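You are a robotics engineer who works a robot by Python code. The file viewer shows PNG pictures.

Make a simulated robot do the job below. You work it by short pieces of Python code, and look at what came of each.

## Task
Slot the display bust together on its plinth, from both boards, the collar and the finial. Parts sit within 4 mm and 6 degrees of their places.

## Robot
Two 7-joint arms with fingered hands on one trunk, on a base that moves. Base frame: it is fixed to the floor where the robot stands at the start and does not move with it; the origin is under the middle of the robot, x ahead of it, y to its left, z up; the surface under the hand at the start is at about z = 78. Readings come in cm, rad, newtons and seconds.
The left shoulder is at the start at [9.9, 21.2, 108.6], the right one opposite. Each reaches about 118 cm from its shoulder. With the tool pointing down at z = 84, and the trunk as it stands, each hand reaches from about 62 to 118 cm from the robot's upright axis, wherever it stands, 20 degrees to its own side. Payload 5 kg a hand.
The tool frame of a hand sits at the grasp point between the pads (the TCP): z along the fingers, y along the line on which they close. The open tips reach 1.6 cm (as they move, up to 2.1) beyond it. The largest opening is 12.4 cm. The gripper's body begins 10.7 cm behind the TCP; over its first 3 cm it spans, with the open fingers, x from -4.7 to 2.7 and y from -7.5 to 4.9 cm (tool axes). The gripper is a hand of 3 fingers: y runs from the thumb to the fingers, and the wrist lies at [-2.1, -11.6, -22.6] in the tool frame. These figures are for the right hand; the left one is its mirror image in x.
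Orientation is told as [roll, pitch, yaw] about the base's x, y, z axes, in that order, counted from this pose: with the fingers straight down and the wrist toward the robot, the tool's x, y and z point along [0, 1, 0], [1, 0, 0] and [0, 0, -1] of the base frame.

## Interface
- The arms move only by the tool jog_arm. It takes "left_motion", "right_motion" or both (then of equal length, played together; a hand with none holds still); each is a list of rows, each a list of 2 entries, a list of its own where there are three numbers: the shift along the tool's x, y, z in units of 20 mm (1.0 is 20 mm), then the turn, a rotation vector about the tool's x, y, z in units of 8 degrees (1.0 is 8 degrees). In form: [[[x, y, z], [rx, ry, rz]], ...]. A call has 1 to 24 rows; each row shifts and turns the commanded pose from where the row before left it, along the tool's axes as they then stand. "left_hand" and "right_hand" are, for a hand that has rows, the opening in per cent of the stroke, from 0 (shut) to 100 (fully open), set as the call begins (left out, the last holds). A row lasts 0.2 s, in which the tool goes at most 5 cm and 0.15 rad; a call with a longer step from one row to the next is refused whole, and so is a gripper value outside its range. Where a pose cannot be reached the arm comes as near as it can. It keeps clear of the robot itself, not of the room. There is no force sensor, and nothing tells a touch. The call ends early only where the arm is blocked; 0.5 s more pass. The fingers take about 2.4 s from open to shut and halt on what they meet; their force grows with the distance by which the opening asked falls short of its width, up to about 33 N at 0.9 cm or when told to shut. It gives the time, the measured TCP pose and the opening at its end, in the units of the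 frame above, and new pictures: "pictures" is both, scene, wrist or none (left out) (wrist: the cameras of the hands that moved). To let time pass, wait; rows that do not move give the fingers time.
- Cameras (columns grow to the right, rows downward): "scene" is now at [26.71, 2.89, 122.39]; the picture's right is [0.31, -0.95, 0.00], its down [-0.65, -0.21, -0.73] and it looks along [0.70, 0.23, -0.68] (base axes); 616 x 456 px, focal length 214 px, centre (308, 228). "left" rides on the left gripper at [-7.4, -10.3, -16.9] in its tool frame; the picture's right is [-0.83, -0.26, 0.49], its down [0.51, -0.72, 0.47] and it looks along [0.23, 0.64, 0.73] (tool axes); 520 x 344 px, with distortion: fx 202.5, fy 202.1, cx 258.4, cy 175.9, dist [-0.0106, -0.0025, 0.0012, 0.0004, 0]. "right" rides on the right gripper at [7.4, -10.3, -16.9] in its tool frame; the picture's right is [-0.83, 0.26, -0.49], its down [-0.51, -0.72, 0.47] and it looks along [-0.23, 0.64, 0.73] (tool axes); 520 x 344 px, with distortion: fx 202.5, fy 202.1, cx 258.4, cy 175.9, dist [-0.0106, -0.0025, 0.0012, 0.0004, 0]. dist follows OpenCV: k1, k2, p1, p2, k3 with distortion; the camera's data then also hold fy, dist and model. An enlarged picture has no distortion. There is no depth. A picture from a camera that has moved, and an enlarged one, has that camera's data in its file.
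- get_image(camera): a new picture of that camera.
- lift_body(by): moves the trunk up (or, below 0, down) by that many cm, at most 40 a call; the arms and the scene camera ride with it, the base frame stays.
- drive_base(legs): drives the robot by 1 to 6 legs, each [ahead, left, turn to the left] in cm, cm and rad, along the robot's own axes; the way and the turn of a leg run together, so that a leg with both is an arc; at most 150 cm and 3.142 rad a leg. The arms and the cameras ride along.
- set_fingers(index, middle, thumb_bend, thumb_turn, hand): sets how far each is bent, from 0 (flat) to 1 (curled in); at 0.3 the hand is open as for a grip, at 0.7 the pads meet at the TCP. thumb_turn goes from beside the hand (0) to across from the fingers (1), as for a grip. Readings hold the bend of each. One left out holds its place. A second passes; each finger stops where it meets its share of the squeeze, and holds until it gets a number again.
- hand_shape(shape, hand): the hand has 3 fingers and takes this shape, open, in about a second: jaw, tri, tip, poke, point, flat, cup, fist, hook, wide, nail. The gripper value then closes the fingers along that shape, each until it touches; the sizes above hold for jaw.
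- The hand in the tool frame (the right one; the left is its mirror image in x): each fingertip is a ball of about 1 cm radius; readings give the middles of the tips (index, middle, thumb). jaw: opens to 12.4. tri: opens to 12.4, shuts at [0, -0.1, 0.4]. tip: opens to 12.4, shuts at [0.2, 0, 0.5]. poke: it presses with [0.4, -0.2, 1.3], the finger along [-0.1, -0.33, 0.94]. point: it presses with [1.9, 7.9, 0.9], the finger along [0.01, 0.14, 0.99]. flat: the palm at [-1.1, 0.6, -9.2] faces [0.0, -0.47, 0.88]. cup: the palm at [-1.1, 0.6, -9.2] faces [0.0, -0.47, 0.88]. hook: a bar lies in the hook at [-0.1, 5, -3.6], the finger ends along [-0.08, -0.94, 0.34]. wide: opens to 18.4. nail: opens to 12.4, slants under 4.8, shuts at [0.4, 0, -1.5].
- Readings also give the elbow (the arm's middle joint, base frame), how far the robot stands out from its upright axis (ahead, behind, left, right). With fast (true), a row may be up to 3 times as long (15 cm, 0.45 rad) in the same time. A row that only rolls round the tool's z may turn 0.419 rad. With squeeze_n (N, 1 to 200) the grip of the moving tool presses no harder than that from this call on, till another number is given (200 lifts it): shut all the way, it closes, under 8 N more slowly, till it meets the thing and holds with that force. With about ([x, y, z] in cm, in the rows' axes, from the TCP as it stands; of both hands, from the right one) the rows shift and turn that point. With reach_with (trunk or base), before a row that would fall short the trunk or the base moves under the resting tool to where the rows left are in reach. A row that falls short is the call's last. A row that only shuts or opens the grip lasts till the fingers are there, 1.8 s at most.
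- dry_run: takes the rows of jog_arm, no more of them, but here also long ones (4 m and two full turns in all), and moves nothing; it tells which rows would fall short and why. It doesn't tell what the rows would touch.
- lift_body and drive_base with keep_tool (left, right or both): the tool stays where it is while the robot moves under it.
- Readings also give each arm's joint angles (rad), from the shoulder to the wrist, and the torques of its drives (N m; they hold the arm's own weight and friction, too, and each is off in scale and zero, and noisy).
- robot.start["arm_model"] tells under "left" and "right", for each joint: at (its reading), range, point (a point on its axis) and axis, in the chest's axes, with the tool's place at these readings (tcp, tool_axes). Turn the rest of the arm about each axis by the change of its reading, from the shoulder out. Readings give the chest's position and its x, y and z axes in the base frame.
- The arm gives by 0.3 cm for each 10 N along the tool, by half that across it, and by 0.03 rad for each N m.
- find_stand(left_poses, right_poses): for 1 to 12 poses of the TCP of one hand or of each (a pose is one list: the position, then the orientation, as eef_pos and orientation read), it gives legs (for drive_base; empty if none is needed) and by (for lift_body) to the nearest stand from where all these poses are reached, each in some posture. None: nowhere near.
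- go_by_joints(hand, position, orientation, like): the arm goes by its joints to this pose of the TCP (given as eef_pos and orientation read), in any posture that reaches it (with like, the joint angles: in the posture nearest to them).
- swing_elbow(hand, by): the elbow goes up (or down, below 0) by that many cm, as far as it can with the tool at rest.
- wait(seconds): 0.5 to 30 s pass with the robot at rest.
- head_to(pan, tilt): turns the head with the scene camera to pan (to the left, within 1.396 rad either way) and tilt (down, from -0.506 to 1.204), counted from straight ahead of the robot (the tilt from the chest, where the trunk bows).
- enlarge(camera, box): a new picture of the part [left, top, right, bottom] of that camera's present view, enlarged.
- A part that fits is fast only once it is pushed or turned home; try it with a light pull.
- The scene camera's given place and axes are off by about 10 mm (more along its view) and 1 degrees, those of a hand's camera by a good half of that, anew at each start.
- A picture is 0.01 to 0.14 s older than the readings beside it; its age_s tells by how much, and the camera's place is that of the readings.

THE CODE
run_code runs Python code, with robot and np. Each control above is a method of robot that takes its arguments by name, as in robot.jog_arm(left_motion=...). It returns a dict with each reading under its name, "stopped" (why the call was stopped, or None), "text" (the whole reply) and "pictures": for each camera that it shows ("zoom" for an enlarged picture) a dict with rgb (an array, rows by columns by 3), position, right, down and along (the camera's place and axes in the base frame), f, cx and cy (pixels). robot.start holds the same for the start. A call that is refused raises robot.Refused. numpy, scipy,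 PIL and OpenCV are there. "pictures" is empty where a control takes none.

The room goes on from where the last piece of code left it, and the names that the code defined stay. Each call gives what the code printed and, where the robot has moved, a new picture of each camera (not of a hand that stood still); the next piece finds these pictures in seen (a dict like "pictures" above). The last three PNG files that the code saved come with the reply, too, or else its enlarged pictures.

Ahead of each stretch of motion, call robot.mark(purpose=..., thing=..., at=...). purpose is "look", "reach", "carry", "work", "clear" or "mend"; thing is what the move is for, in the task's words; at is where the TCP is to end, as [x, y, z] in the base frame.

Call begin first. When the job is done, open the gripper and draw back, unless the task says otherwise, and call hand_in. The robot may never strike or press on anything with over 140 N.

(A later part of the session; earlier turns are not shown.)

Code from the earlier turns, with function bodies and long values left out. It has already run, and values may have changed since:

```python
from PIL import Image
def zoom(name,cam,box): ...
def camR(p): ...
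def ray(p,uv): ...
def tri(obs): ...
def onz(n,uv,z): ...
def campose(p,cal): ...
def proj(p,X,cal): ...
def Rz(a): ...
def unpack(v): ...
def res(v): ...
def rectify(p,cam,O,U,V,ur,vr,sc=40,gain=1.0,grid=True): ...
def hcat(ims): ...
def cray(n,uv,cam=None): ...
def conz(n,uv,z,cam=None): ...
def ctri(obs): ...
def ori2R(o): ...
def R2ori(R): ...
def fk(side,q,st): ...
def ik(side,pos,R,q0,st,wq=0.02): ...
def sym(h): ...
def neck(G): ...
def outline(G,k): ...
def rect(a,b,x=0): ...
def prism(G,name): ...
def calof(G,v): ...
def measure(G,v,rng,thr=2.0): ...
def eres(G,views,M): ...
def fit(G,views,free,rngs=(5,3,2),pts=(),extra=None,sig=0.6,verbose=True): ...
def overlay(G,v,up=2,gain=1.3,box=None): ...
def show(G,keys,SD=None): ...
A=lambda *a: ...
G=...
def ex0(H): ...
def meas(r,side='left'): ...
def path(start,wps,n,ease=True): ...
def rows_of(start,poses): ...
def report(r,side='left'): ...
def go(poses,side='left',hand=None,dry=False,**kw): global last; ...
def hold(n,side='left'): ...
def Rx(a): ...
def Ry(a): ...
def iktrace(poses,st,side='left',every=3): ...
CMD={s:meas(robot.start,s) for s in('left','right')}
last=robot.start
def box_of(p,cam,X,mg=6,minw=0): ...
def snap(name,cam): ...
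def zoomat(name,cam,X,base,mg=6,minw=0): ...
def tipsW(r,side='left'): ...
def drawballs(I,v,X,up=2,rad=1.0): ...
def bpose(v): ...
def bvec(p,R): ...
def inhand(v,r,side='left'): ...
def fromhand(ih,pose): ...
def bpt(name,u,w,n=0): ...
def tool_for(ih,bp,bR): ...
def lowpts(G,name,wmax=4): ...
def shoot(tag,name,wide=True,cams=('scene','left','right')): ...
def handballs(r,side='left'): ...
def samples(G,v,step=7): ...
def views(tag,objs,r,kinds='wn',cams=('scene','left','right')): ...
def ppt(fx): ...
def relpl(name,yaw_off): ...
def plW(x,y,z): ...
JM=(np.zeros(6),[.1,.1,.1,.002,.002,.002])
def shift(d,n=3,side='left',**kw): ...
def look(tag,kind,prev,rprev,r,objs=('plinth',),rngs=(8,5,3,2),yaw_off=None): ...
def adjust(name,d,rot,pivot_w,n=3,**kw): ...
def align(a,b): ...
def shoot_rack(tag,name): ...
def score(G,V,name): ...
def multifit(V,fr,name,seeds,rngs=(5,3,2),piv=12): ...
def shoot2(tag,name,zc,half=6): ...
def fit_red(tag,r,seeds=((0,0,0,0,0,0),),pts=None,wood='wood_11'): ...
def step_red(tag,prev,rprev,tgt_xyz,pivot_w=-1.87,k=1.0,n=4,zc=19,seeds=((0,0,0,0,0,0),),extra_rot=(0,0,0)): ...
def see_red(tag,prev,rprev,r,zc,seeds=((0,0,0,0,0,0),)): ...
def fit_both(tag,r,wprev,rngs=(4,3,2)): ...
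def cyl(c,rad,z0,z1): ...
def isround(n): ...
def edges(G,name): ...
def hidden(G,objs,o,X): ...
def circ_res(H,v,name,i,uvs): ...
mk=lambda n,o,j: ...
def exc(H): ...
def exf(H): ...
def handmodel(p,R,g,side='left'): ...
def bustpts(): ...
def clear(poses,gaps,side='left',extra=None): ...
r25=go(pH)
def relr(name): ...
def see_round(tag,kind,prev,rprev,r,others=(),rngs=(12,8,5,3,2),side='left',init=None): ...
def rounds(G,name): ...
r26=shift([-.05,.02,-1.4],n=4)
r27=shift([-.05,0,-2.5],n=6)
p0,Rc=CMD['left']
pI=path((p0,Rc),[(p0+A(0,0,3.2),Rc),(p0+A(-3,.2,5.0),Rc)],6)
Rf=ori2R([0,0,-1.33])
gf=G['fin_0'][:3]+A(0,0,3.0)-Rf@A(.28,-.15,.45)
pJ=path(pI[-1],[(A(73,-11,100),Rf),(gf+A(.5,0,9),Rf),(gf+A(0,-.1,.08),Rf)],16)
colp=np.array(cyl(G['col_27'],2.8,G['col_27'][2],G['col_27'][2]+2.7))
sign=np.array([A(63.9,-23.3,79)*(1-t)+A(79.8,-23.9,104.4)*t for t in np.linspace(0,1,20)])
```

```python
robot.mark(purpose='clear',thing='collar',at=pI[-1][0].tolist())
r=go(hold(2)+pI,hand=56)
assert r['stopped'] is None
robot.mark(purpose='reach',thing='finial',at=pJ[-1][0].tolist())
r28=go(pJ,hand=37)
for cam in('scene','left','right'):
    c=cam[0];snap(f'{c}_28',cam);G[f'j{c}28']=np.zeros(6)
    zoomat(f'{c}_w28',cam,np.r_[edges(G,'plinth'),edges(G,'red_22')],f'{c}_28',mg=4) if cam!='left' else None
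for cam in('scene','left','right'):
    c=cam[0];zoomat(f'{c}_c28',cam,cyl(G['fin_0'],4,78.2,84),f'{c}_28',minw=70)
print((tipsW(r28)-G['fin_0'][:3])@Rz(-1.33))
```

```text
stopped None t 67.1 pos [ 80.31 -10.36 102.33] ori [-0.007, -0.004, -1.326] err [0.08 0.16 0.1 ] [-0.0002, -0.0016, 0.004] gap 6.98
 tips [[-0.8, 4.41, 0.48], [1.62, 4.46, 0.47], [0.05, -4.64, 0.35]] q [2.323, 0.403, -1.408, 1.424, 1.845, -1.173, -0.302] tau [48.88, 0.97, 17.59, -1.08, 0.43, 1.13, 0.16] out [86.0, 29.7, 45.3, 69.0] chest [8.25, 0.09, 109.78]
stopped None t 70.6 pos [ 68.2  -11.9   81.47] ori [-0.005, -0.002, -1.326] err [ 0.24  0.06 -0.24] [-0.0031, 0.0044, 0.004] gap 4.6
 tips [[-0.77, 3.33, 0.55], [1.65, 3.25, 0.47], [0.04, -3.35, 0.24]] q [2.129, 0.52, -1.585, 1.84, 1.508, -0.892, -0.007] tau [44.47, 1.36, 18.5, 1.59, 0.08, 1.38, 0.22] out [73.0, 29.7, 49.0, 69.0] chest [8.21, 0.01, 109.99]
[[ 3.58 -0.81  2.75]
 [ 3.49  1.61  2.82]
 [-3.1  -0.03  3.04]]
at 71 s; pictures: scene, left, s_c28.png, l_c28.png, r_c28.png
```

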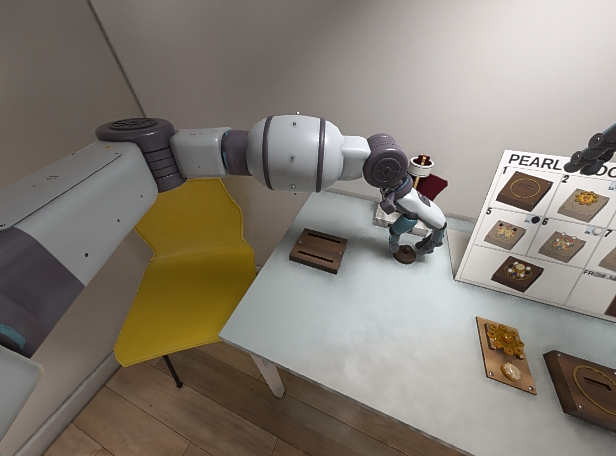

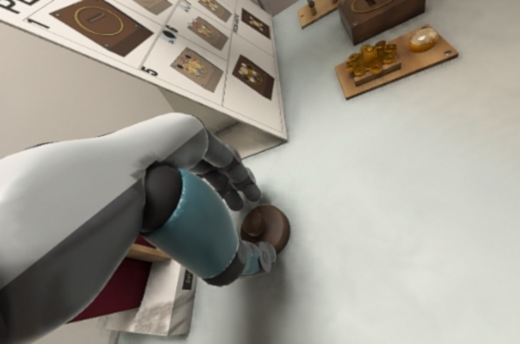

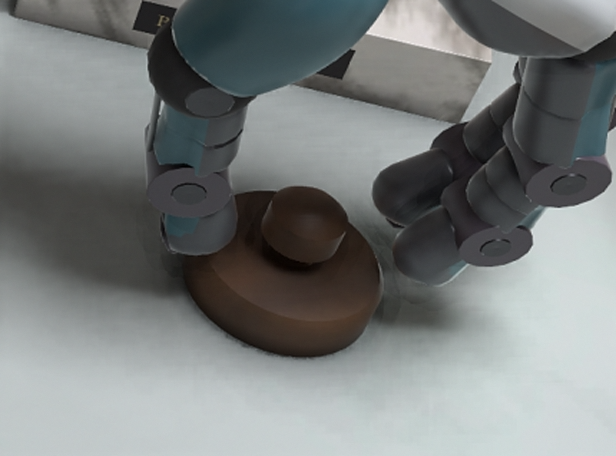

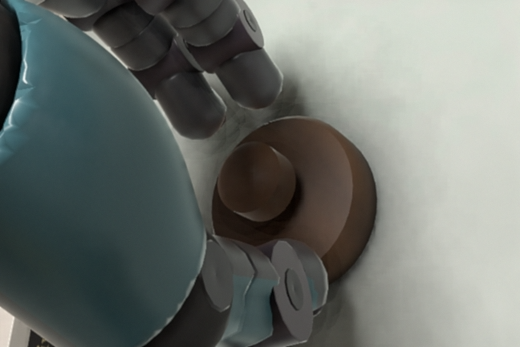

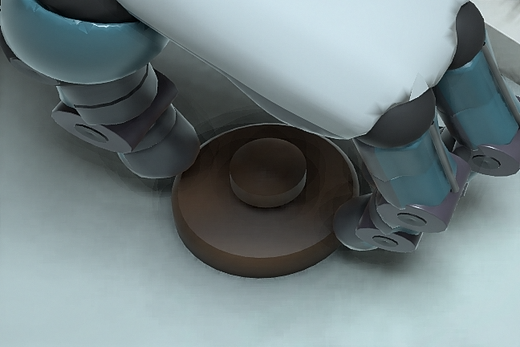

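```python
p0,Rc=CMD['left']
r=go(path((p0,Rc),[(p0+Rc@A(-.27,-.1,-.27),Rc)],2))
print((tipsW(r)-G['fin_0'][:3])@Rz(-1.33))
r29=go(hold(1),hand=0,squeeze_n=12)
for cam in('scene','left','right'):
    c=cam[0];snap(f'{c}_29',cam);G[f'j{c}29']=np.zeros(6);zoomat(f'{c}_c29',cam,cyl(G['fin_0'],4,78.2,83),f'{c}_29',minw=70)
G['fin_29']=G['fin_0'].copy()
V29=views('29',['fin_29'],r29,kinds='c')
fit(G,V29,dict(fin_29=[1,1,.3,.1,.1,1e-4],jl29=JM),rngs=(10,6,4,2));show(G,['fin_29','jl29'])
hcat([overlay(G,v,box=[120,50,440,340],gain=1.7) for v in V29]).save('h29.png')
print((tipsW(r29)-G['fin_29'][:3])@Rz(-1.33))
```

```text
stopped None t 71.2 pos [ 67.71 -11.88  81.92] ori [-0.003, -0.002, -1.326] err [ 0.04  0.05 -0.06] [-0.0027, 0.0024, 0.004] gap 4.6
 tips [[-0.77, 3.33, 0.55], [1.65, 3.25, 0.47], [0.04, -3.35, 0.24]] q [2.133, 0.524, -1.581, 1.848, 1.506, -0.895, 0.0] tau [43.97, 1.6, 18.38, 0.99, 0.14, 1.21, 0.14] out [72.6, 29.7, 49.1, 69.0] chest [8.19, 0.01, 109.99]
[[ 3.45 -1.28  3.2 ]
 [ 3.36  1.14  3.27]
 [-3.24 -0.5   3.49]]
stopped None t 73.1 pos [ 67.71 -11.88  81.91] ori [-0.003, -0.002, -1.326] err [ 0.04  0.05 -0.07] [-0.0027, 0.0024, 0.004] gap 1.32
 tips [[-0.8, 1.4, 0.52], [1.57, 1.28, 0.48], [0.0, -1.98, 0.41]] q [2.133, 0.524, -1.581, 1.848, 1.506, -0.895, 0.0] tau [43.51, 1.15, 17.79, 1.34, 0.05, 1.3, 0.19] out [72.7, 29.7, 49.1, 69.0] chest [8.19, 0.01, 109.99]
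s_c29 [('fin_29', 40, 0.29)]
l_c29 [('fin_29', 34, 0.15)]
r_c29 [('fin_29', 36, 0.18)]
fin_29 [68.2086, -11.5568, 78.1665, 0.003, 0.0002, -0.0] 
jl29 [0.1809, 0.0354, 0.0136, -0.0001, 0.0013, -0.0004] 
[[ 1.6  -1.36  3.23]
 [ 1.47  1.01  3.26]
 [-1.78 -0.57  3.33]]
at 73 s; pictures: scene, left, l_c29.png, r_c29.png, h29.png
```

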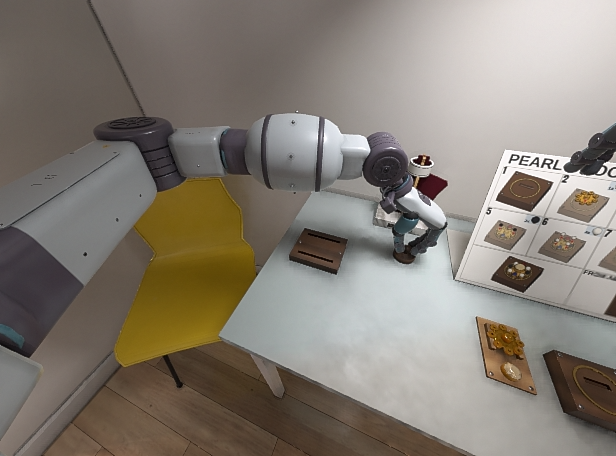

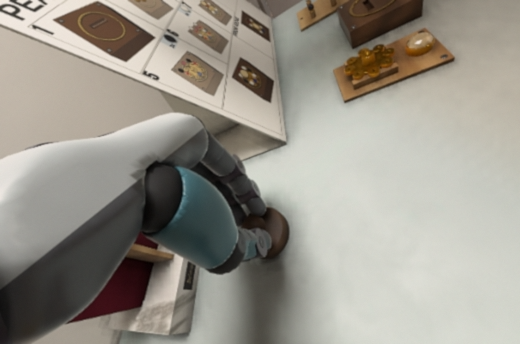

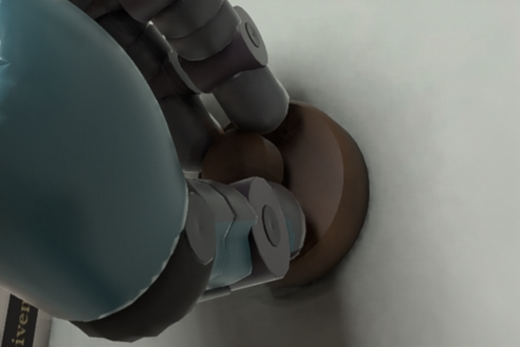

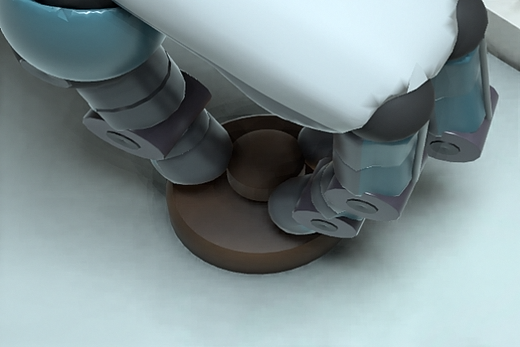

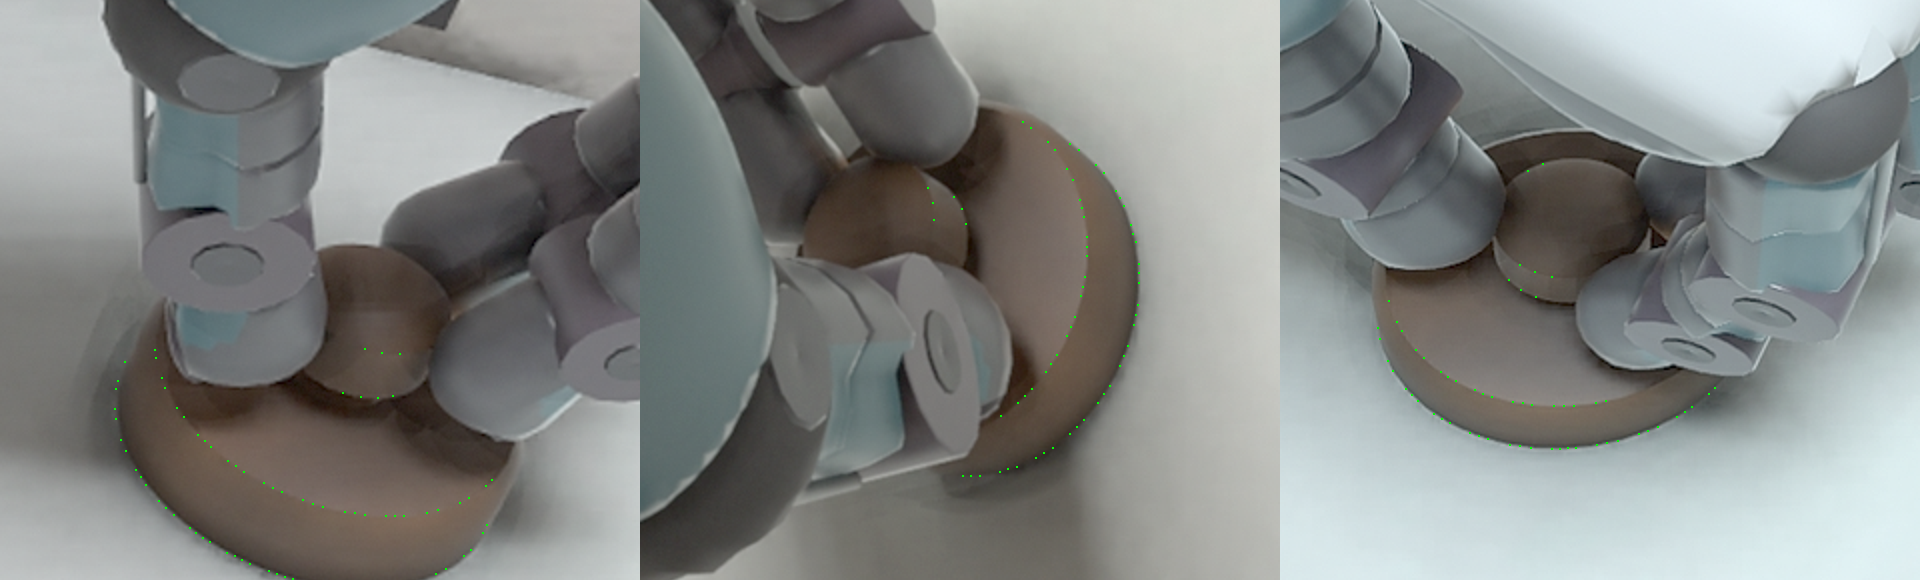

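```python
IH=inhand(G['fin_29'],r29);print(IH[0])
robot.mark(purpose='carry',thing='finial',at=tool_for(IH,plW(0,0,17.35),np.eye(3))[0].tolist())
r30=shift([0,0,4],n=5)
G['fin_30']=fromhand(IH,meas(r30));print(G['fin_30'])
for cam in('scene','left','right'):
    c=cam[0];snap(f'{c}_30',cam);G[f'j{c}30']=np.zeros(6);zoomat(f'{c}_c30',cam,cyl(G['fin_30'],4,82,87),f'{c}_30',minw=70)
G['jl30']=G['jl29'].copy()
V30=views('30',['fin_30'],r30,kinds='c')
fit(G,V30,dict(fin_30=[1,1,.3,.1,.1,1e-4],jl30=JM),rngs=(10,6,4,2));show(G,['fin_30','jl30'])
hcat([overlay(G,v,box=[120,50,440,340],gain=1.7) for v in V30]).save('h30.png')
print((tipsW(r30)-G['fin_30'][:3])@Rz(-1.33))
```

```text
[ 0.57 -0.2   3.74]
stopped None t 74.6 pos [ 67.63 -11.88  85.86] ori [-0.005, -0.002, -1.326] err [-0.04  0.05 -0.12] [-0.0031, 0.0044, 0.004] gap 1.23
 tips [[-0.8, 1.4, 0.52], [1.51, 1.3, 0.53], [-0.1, -1.88, 0.24]] q [2.187, 0.524, -1.557, 1.855, 1.56, -0.934, 0.007] tau [44.42, 0.9, 18.88, -0.41, 0.17, 1.26, 0.21] out [72.6, 29.7, 49.1, 69.0] chest [8.23, 0.04, 109.77]
[ 68.12 -11.56  82.12   0.     0.    -0.  ]
s_c30 [('fin_30', 44, 0.17)]
l_c30 [('fin_30', 34, 0.17)]
r_c30 [('fin_30', 43, 0.13)]
fin_30 [67.987, -11.6906, 82.2598, 0.0128, 0.0299, -0.0] 
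jl30 [0.0105, -0.0849, -0.0409, 0.0005, 0.0005, -0.0001] 
[[ 1.5  -1.19  3.09]
 [ 1.39  1.12  3.07]
 [-1.78 -0.5   3.36]]
at 75 s; pictures: scene, left, l_c30.png, r_c30.png, h30.png
```

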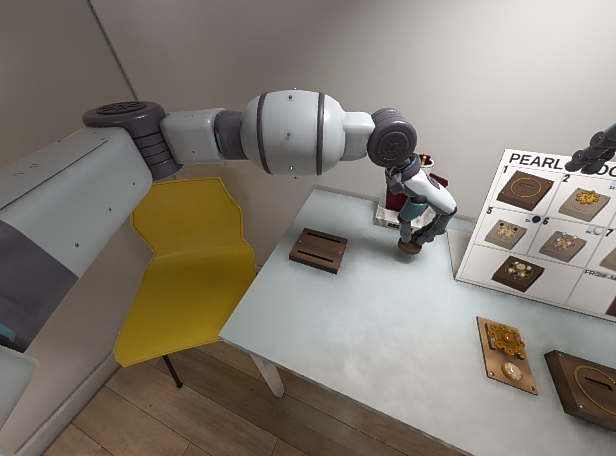

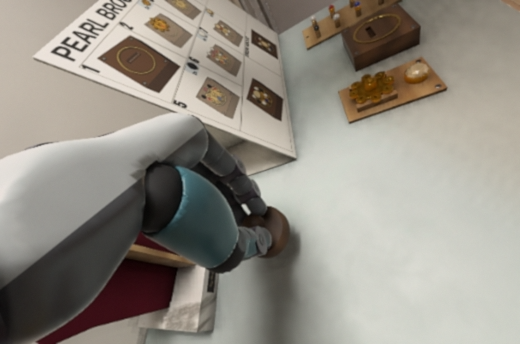

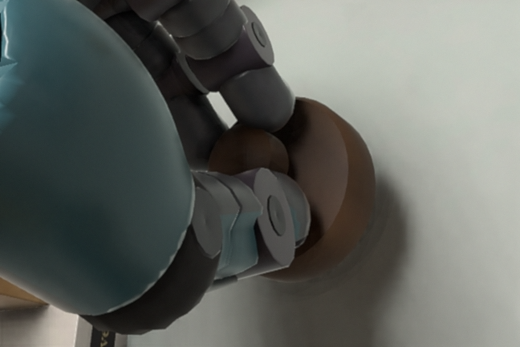

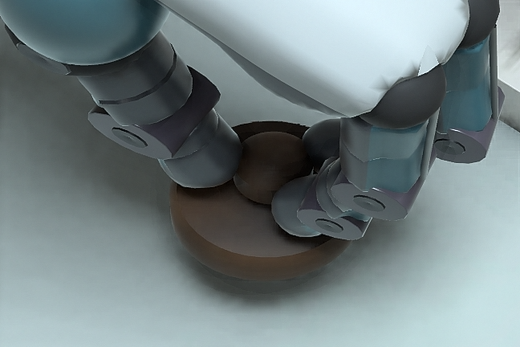

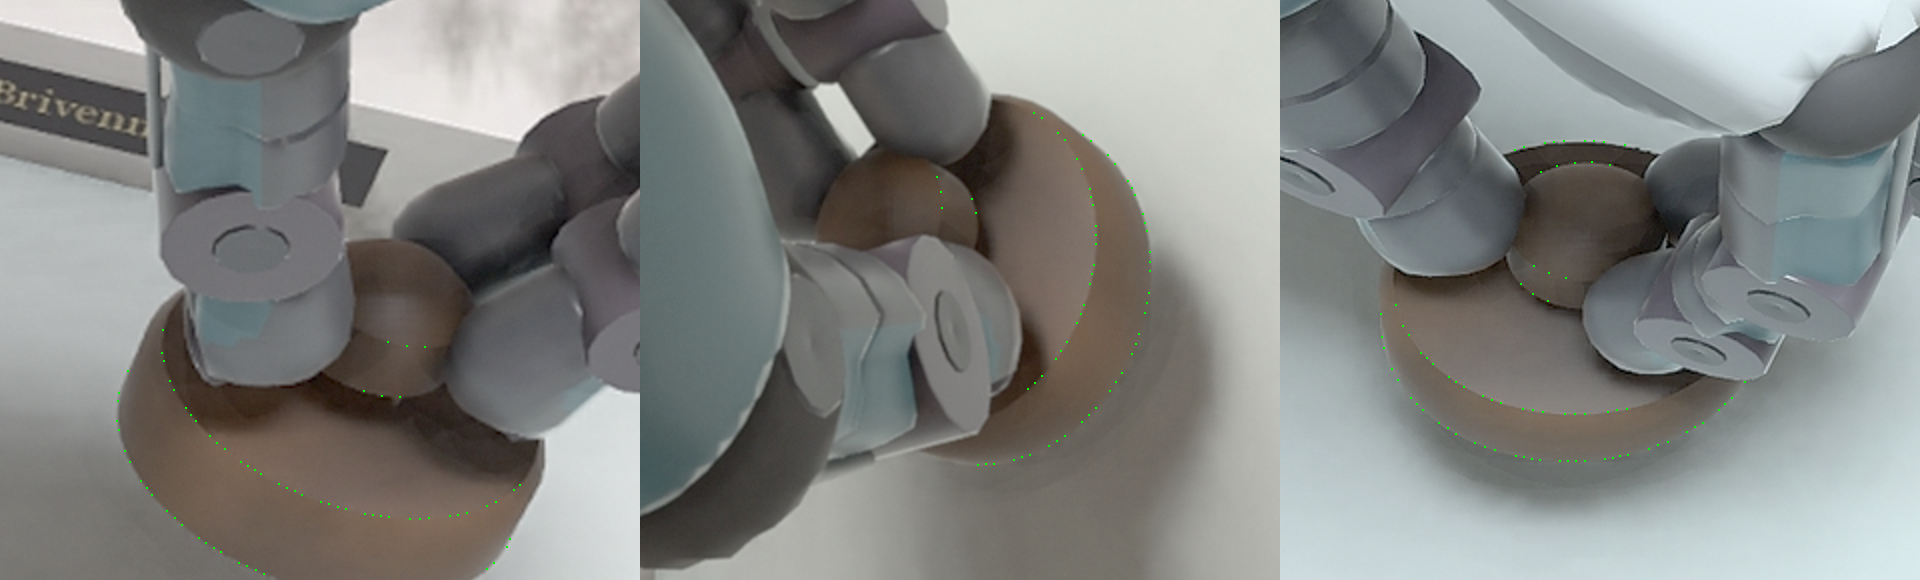

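```python
IH=inhand(G['fin_30'],r30)
wps=[tool_for(IH,A(69.5,-11.5,93),Rx(.006)@Ry(.015)),tool_for(IH,A(74.5,-11,101),np.eye(3)),tool_for(IH,plW(-3,0,21),np.eye(3)),tool_for(IH,plW(-.1,.03,20.2),np.eye(3)),tool_for(IH,plW(-.02,.03,19.15),np.eye(3))]
pK=path(CMD['left'],wps,19)
for p,R in pK[6:]: print((fromhand(IH,(p,R))[:3]-plW(0,0,0))@Rz(G['pl'][2]))
clear(pK[-4:],1.3);go(pK,dry=True)
r31=go(pK)
V31=see_round('31','fin','fin_30',r30,r31,others=['col_27'])
```

```text
[-14.01  -1.88  11.14]
[-13.5   -1.78  13.08]
[-12.63  -1.64  15.23]
[-11.48  -1.46  17.3 ]
[-10.15  -1.25  18.96]
[-8.75 -1.01 19.9 ]
[-7.05 -0.66 20.44]
[-5.16 -0.28 20.82]
[-3.41 -0.03 20.99]
[-1.76  0.04 20.88]
[-0.41  0.03 20.49]
[-0.06  0.03 19.96]
[-0.02  0.03 19.15]
0 [ 81.2 -10.5 105.6] [ 0.02 -0.02 -1.33] gap 1.3 bust 4.5 wall 4.7 table 25.8
1 [ 82.6 -10.6 105.2] [ 0.02 -0.02 -1.33] gap 1.3 bust 4.1 wall 3.3 table 25.5
2 [ 82.9 -10.6 104.7] [ 0.02 -0.02 -1.33] gap 1.3 bust 3.5 wall 3.0 table 24.9
3 [ 83.  -10.6 103.9] [ 0.02 -0.02 -1.33] gap 1.3 bust 2.7 wall 2.9 table 24.1
max step 2.3713197739788066 0.004710027462693587
every row is in reach
left fingertips at the last pose, as now bent (base frame): [[82.6, -12.1, 103.3], [84.8, -11.5, 103.4], [82.5, -8.7, 103.5]]
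stopped None t 78.9 pos [ 83.04 -10.65 103.69] ori [0.02, -0.026, -1.328] err [ 0.08 -0.02 -0.21] [-0.0044, -0.0002, -0.0019] gap 1.06
 tips [[-0.82, 1.31, 0.5], [1.52, 1.24, 0.6], [0.02, -1.91, 0.42]] q [2.328, 0.374, -1.389, 1.344, 1.847, -1.178, -0.363] tau [50.52, 2.07, 17.22, -0.43, 0.39, 1.38, 0.23] out [88.2, 29.7, 44.2, 69.0] chest [8.25, 0.04, 109.8]
s_w31 [('plinth', 124, 0.1), ('wood_23', 89, 0.2), ('red_23', 122, 0.15), ('col_27', 23, 0.2), ('fin_31', 13, 0.33)]
s_n31 [('wood_23', 64, 0.18), ('red_23', 105, 0.4), ('col_27', 60, 0.34), ('fin_31', 39, 0.5)]
l_w31 [('plinth', 116, 0.43), ('wood_23', 32, 0.21), ('red_23', 87, 0.21), ('col_27', 42, 0.47), ('fin_31', 17, 0.07)]
l_n31 [('plinth', 30, 0.44), ('wood_23', 44, 0.39), ('red_23', 66, 0.27), ('col_27', 48, 0.35), ('fin_31', 35, 0.16)]
r_w31 [('plinth', 114, 0.07), ('wood_23', 53, 0.17), ('red_23', 99, 0.14), ('col_27', 33, 0.21), ('fin_31', 16, 0.34)]
r_n31 [('wood_23', 42, 0.14), ('red_23', 78, 0.19), ('col_27', 50, 0.22), ('fin_31', 28, 0.34)]
js31 [0.0674, -0.1367, -0.065, -0.0017, -0.0012, 0.0009] 
jl31 [-0.0289, -0.0891, -0.026, -0.001, -0.0008, -0.0] 
jr31 [0.0216, -0.031, -0.0348, -0.0003, -0.0003, -0.0002] 
fin_31 base [0.307, 0.116, 19.127] axis [-0.048, 0.018, 0.999]
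at 79 s; pictures: scene, left, s_n31.png, l_n31.png, r_n31.png
```

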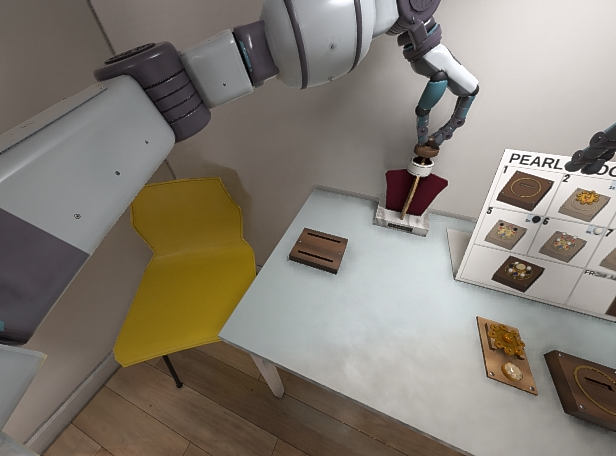

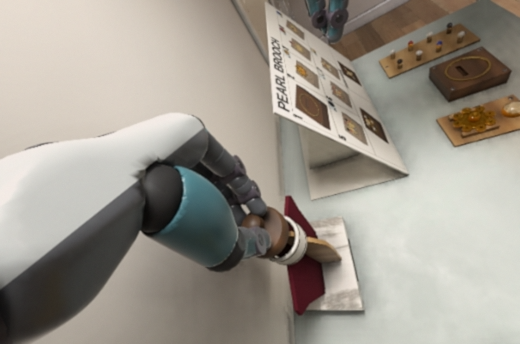

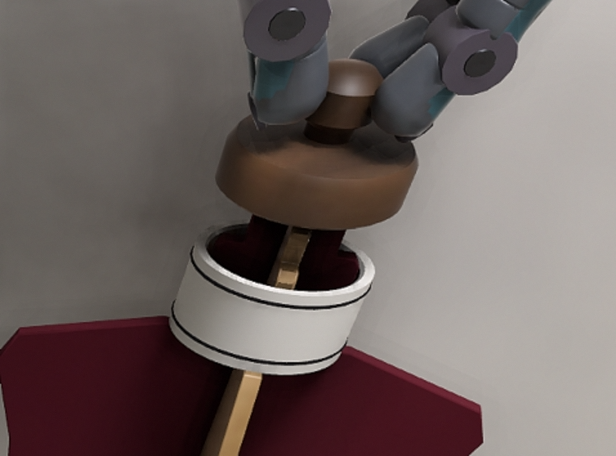

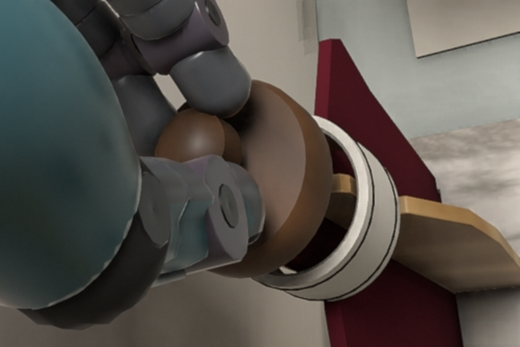

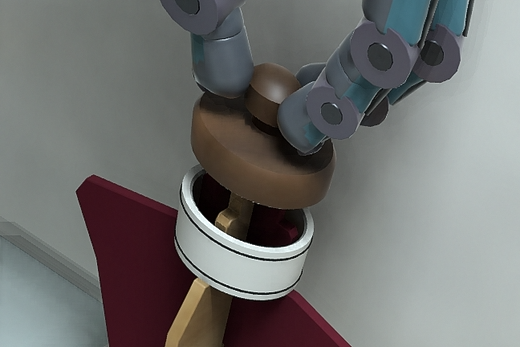

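View /workdir/runs/start0/o31.png

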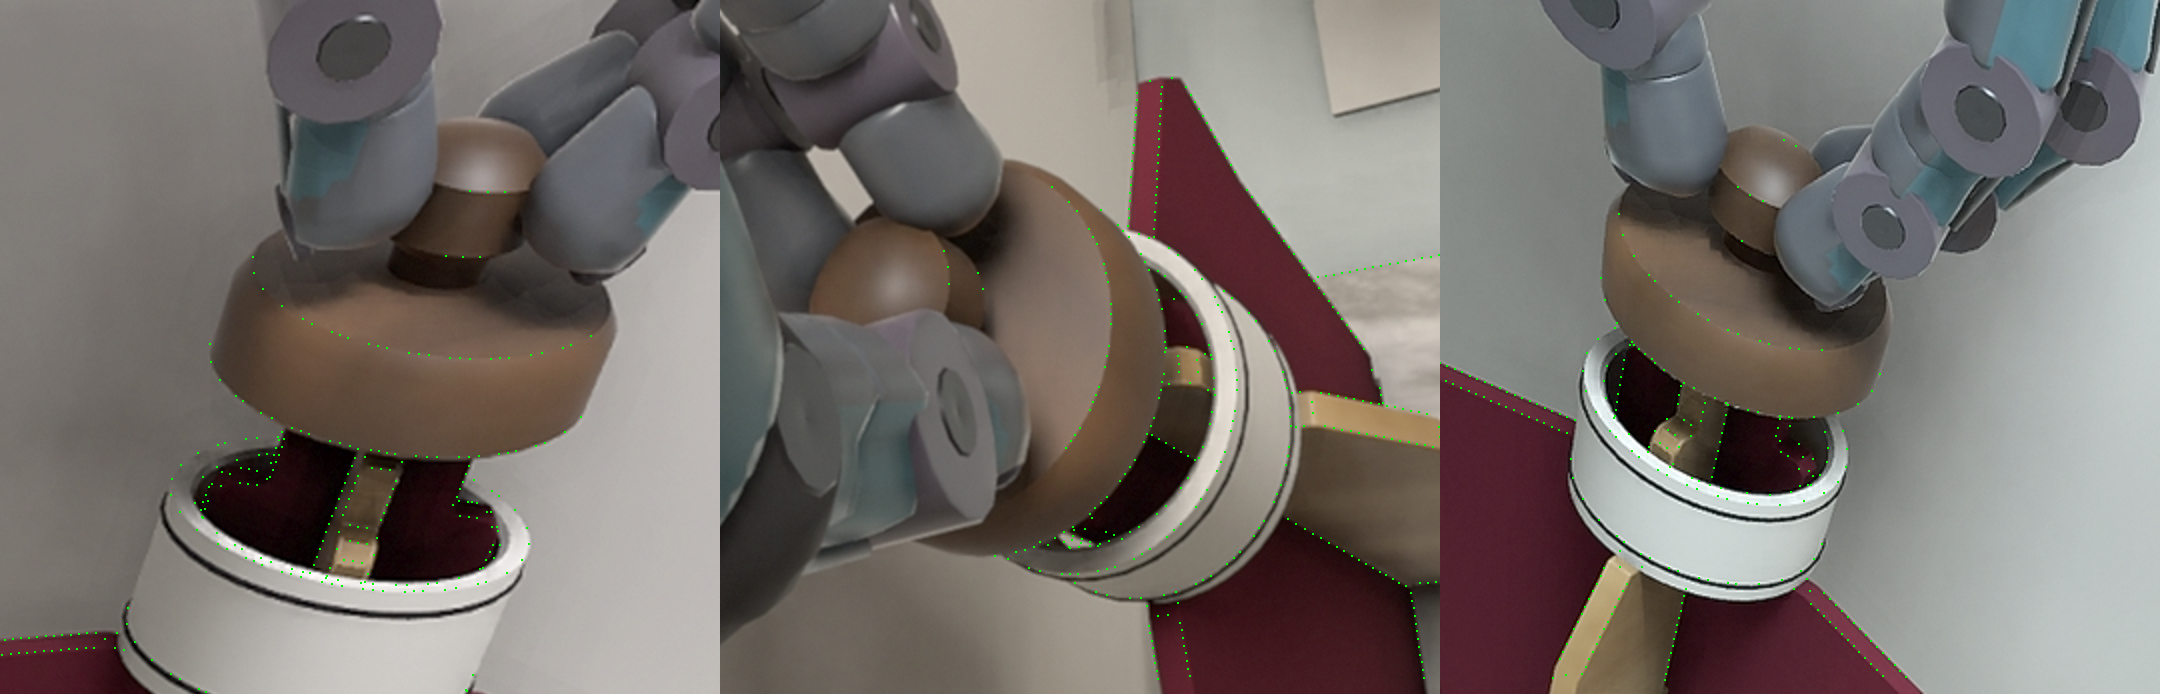

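```python
def round_tgt(name,xyz,k=1.0):
    b,ax=relr(name);rot=k*np.cross(ax,[0,0,1.]);return adjust(name,np.array(xyz)-b,rot,0)
r32=go(path(CMD['left'],[round_tgt('fin_31',(-.02,.035,18.78),.8)],3))
V32=see_round('32','fin','fin_31',r31,r32,others=['col_27'],rngs=(8,5,3,2))
```

```text
fin_31 base [0.307, 0.116, 19.127] axis [-0.048, 0.018, 0.999]
stopped None t 79.7 pos [ 82.7  -10.71 103.35] ori [-0.012, 0.002, -1.33] err [-0.06  0.04 -0.22] [-0.0021, 0.0003, -0.0042] gap 1.06
 tips [[-0.82, 1.31, 0.5], [1.52, 1.24, 0.6], [0.02, -1.91, 0.42]] q [2.328, 0.358, -1.393, 1.318, 1.864, -1.213, -0.36] tau [50.98, 1.41, 17.62, -0.78, 0.52, 1.1, 0.24] out [88.6, 29.7, 43.4, 69.0] chest [8.22, 0.03, 109.8]
s_w32 [('plinth', 124, 0.09), ('wood_23', 86, 0.19), ('red_23', 121, 0.16), ('col_27', 24, 0.12), ('fin_32', 19, 0.22)]
s_n32 [('wood_23', 59, 0.14), ('red_23', 102, 0.42), ('col_27', 59, 0.47), ('fin_32', 41, 0.36)]
l_w32 [('plinth', 104, 0.47), ('wood_23', 28, 0.29), ('red_23', 85, 0.24), ('col_27', 36, 0.74), ('fin_32', 17, 0.16)]
l_n32 [('plinth', 35, 0.35), ('wood_23', 37, 0.38), ('red_23', 65, 0.19), ('col_27', 42, 0.73), ('fin_32', 34, 0.17)]
r_w32 [('plinth', 114, 0.07), ('wood_23', 51, 0.19), ('red_23', 95, 0.13), ('col_27', 32, 0.24), ('fin_32', 19, 0.25)]
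r_n32 [('wood_23', 39, 0.17), ('red_23', 78, 0.21), ('col_27', 48, 0.25), ('fin_32', 30, 0.19)]
js32 [0.0813, -0.1273, -0.0662, -0.0015, -0.0012, 0.0008] 
jl32 [-0.1112, -0.0303, -0.0355, -0.0016, -0.0015, 0.0016] 
jr32 [0.0418, -0.0208, -0.0209, -0.0003, -0.0006, -0.0002] 
fin_32 base [-0.112, 0.037, 18.784] axis [-0.011, 0.006, 1.0]
at 80 s; pictures: scene, left, s_n32.png, l_n32.png, r_n32.png
```

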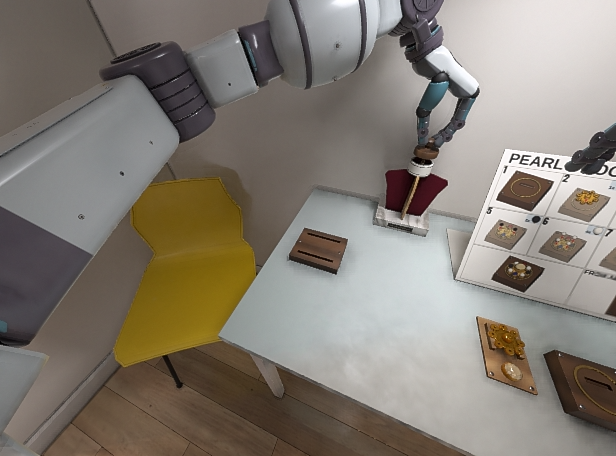

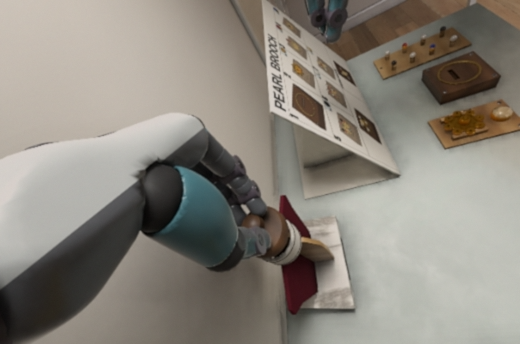

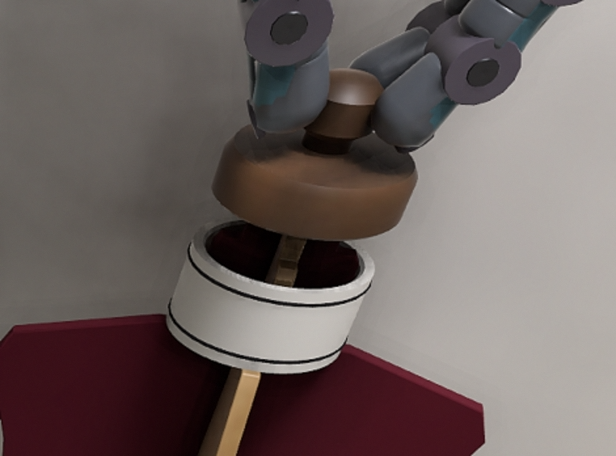

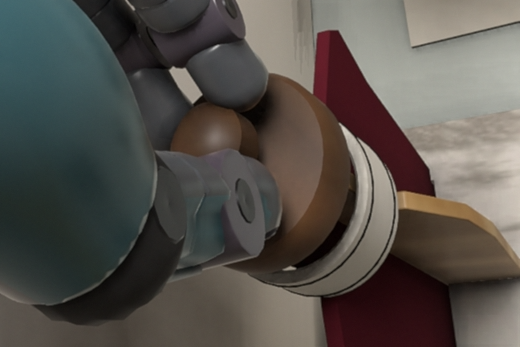

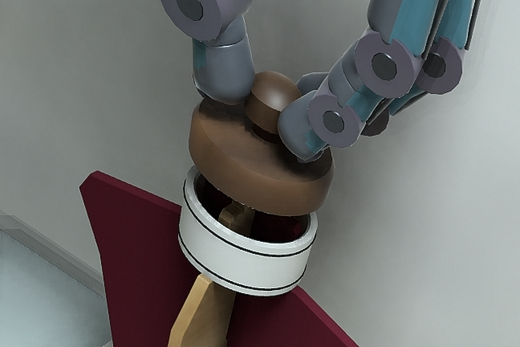

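```python
r33=shift([.05,0,-.8],n=3)
V33=see_round('33','fin','fin_32',r32,r33,others=['col_27'],rngs=(10,6,3,2))
```

```text
stopped None t 80.8 pos [ 82.82 -10.65 102.75] ori [-0.012, 0.002, -1.33] err [ 0.01  0.11 -0.02] [-0.0021, 0.0003, -0.0042] gap 1.06
 tips [[-0.82, 1.31, 0.5], [1.52, 1.24, 0.6], [0.02, -1.91, 0.42]] q [2.32, 0.358, -1.393, 1.321, 1.857, -1.206, -0.361] tau [50.35, 1.99, 16.73, -0.58, 0.41, 1.27, 0.25] out [88.7, 29.7, 43.4, 69.0] chest [8.22, 0.03, 109.8]
s_w33 [('plinth', 125, 0.1), ('wood_23', 81, 0.18), ('red_23', 118, 0.17), ('col_27', 17, 0.18), ('fin_33', 20, 0.47)]
s_n33 [('wood_23', 52, 0.15), ('red_23', 94, 0.44), ('col_27', 53, 0.33), ('fin_33', 44, 0.43)]
l_w33 [('plinth', 102, 0.51), ('wood_23', 27, 0.28), ('red_23', 85, 0.17), ('col_27', 25, 0.66), ('fin_33', 16, 0.11)]
l_n33 [('plinth', 33, 0.4), ('wood_23', 36, 0.37), ('red_23', 64, 0.21), ('col_27', 35, 0.6), ('fin_33', 34, 0.15)]
r_w33 [('plinth', 114, 0.08), ('wood_23', 48, 0.21), ('red_23', 94, 0.15), ('col_27', 31, 0.22), ('fin_33', 22, 0.2)]
r_n33 [('wood_23', 36, 0.21), ('red_23', 72, 0.25), ('col_27', 42, 0.3), ('fin_33', 33, 0.16)]
js33 [0.0957, -0.1244, -0.0706, -0.0014, -0.0015, 0.001] 
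jl33 [-0.024, -0.181, -0.0558, -0.0002, -0.0, -0.0001] 
jr33 [0.0319, -0.0213, -0.0203, -0.0001, -0.0005, -0.0003] 
fin_33 base [-0.033, 0.012, 18.033] axis [-0.011, 0.008, 1.0]
at 81 s; pictures: scene, left, s_n33.png, l_n33.png, r_n33.png
```

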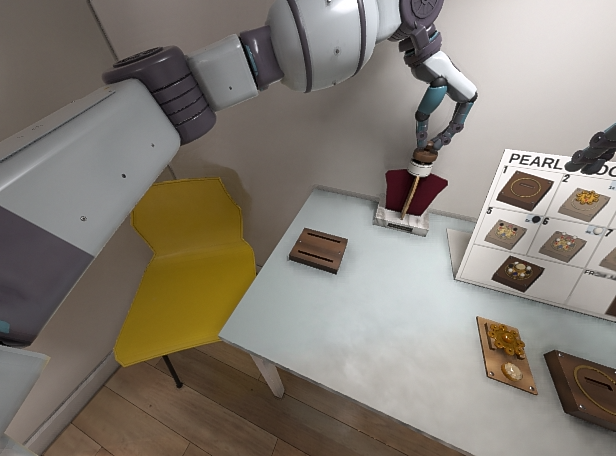

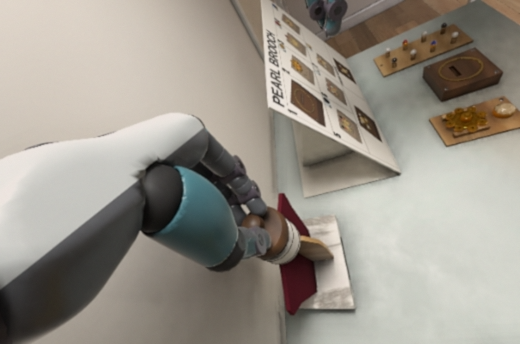

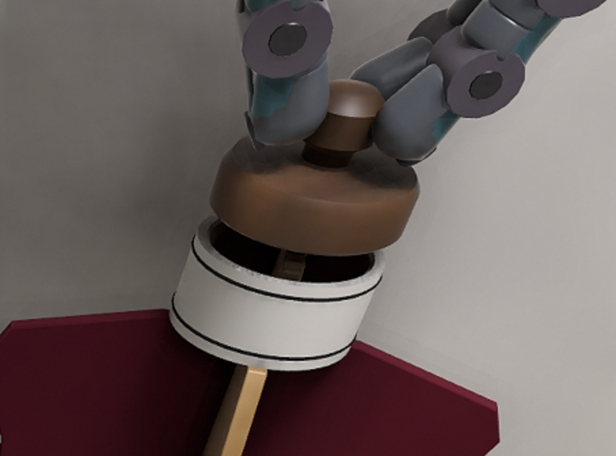

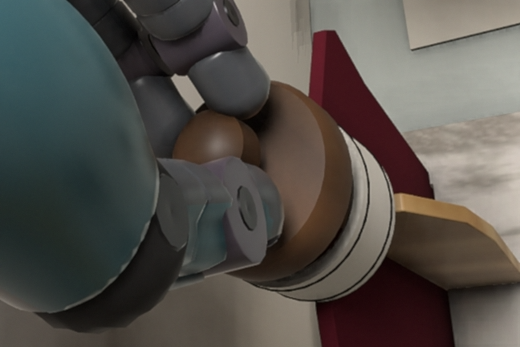

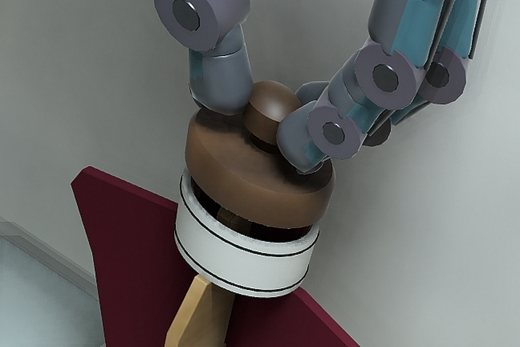

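```python
r34=shift([0,0,-.9],n=3)
V34=see_round('34','fin','fin_33',r33,r34,others=['col_27'],rngs=(10,6,3,2))
```

```text
stopped None t 81.8 pos [ 82.83 -10.63 101.97] ori [-0.01, 0.0, -1.33] err [0.02 0.13 0.1 ] [-0.0036, -0.0021, -0.0042] gap 1.08
 tips [[-0.81, 1.28, 0.54], [1.52, 1.24, 0.6], [0.02, -1.91, 0.42]] q [2.327, 0.363, -1.422, 1.326, 1.873, -1.182, -0.367] tau [48.22, 1.17, 15.18, -0.63, 0.48, 0.75, 0.21] out [88.6, 29.8, 43.5, 69.0] chest [8.1, 0.03, 109.78]
s_w34 [('plinth', 124, 0.09), ('wood_23', 76, 0.22), ('red_23', 117, 0.13), ('col_27', 16, 0.12), ('fin_34', 17, 0.48)]
s_n34 [('wood_23', 45, 0.24), ('red_23', 93, 0.5), ('col_27', 49, 0.31), ('fin_34', 33, 0.5)]
l_w34 [('plinth', 107, 0.44), ('wood_23', 24, 0.18), ('red_23', 85, 0.17), ('col_27', 13, 0.37), ('fin_34', 19, 0.97)]
l_n34 [('plinth', 32, 0.34), ('wood_23', 35, 0.28), ('red_23', 69, 0.18), ('col_27', 20, 0.33), ('fin_34', 27, 0.38)]
r_w34 [('plinth', 114, 0.1), ('wood_23', 45, 0.23), ('red_23', 91, 0.18), ('col_27', 22, 0.14), ('fin_34', 13, 0.35)]
r_n34 [('wood_23', 31, 0.26), ('red_23', 78, 0.22), ('col_27', 29, 0.19), ('fin_34', 26, 0.6)]
js34 [0.0518, -0.2035, -0.0959, -0.0023, -0.0011, 0.0017] 
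jl34 [-0.0861, -0.0538, -0.0162, -0.0001, 0.0018, -0.0005] 
jr34 [0.0547, -0.0602, 0.0034, -0.0018, -0.0017, 0.0006] 
fin_34 base [-0.326, 0.22, 17.18] axis [0.098, -0.018, 0.995]
at 82 s; pictures: scene, left, s_n34.png, l_n34.png, r_n34.png
```

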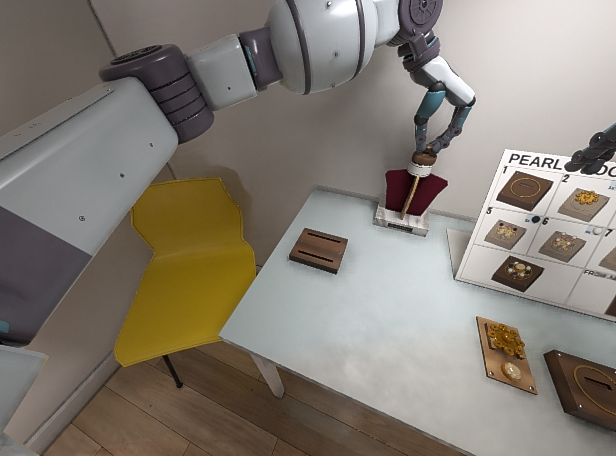

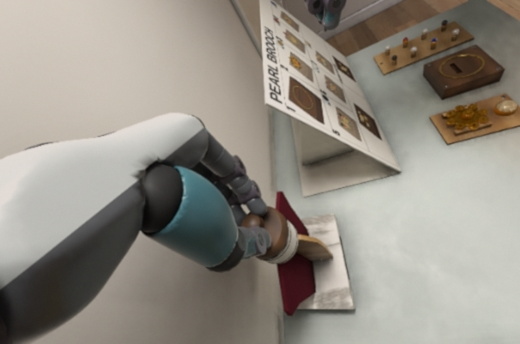

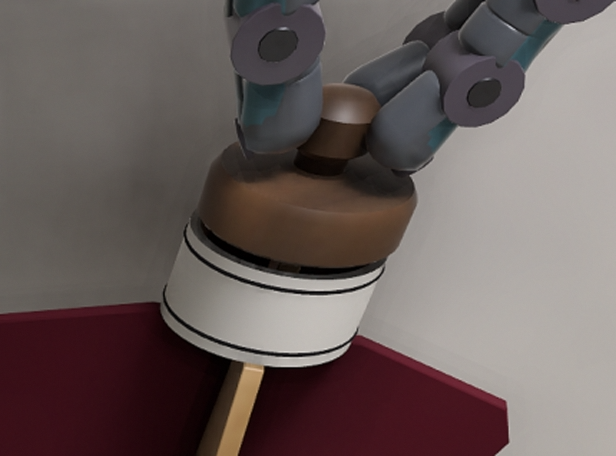

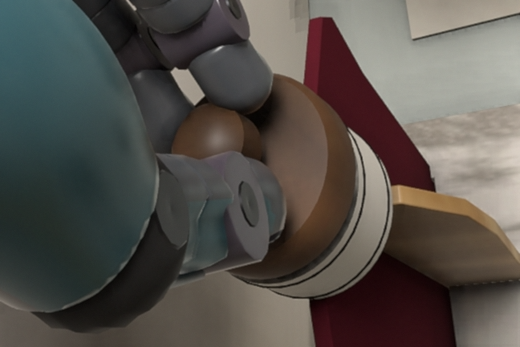

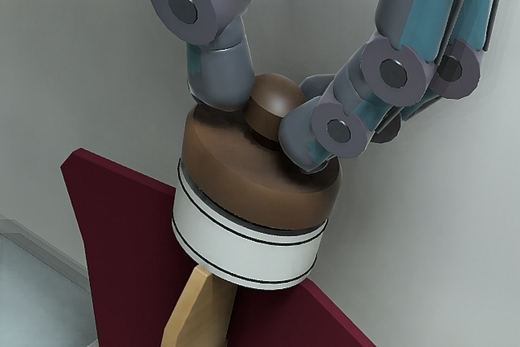

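```python
def refit_round(tag,name,init,V,st_):
    G[name]=init.copy();fj={f'j{c}{tag}':JM for c in 'slr'}
    Vn=[dict(v,objs=[name],occ=st_) for v in V if v['pic'][2]=='n']
    fit(G,Vn,{name:[1,1,.5,.1,.1,1e-4]},rngs=(4,3,2),verbose=False)
    fit(G,V,dict(fj,**{name:[1,1,.5,.1,.1,1e-4]}),rngs=(3,2));relr(name);print('score',score(G,V,name))
    hcat([overlay(G,v,box=[110,0,470,347],gain=1.6) for v in V if v['pic'][2]=='n']).save(f'q{tag}.png')
print('score',score(G,V34,'fin_34'))
for c in 'slr': G[f'j{c}34']=G[f'j{c}33'].copy()
st_=['plinth','wood_23','red_23','col_27']
fit(G,[dict(v,objs=st_,occ=['fin_34']) for v in V34],{f'j{c}34':JM for c in 'slr'},rngs=(6,4,2),verbose=False)
refit_round('34','fin_34',np.r_[plW(0,.03,17.36),0,0,0],V34,st_)
Image.open('q34.png').resize((1620,520)).save('q34s.png')
```

```text
score 65.89286091649662
s_w34 [('plinth', 124, 0.09), ('wood_23', 77, 0.21), ('red_23', 118, 0.14), ('col_27', 16, 0.11), ('fin_34', 19, 0.53)]
s_n34 [('wood_23', 47, 0.23), ('red_23', 93, 0.5), ('col_27', 53, 0.32), ('fin_34', 44, 0.55)]
l_w34 [('plinth', 109, 0.46), ('wood_23', 25, 0.24), ('red_23', 84, 0.18), ('col_27', 23, 0.25), ('fin_34', 17, 0.13)]
l_n34 [('plinth', 32, 0.42), ('wood_23', 35, 0.37), ('red_23', 68, 0.17), ('col_27', 35, 0.33), ('fin_34', 34, 0.1)]
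r_w34 [('plinth', 114, 0.1), ('wood_23', 44, 0.22), ('red_23', 92, 0.17), ('col_27', 25, 0.2), ('fin_34', 17, 0.3)]
r_n34 [('wood_23', 31, 0.25), ('red_23', 78, 0.22), ('col_27', 32, 0.17), ('fin_34', 29, 0.13)]
fin_34 base [-0.06, -0.033, 17.371] axis [-0.003, 0.006, 1.0]
score 110.8271258099487
at 82 s; pictures: q34s.png
```

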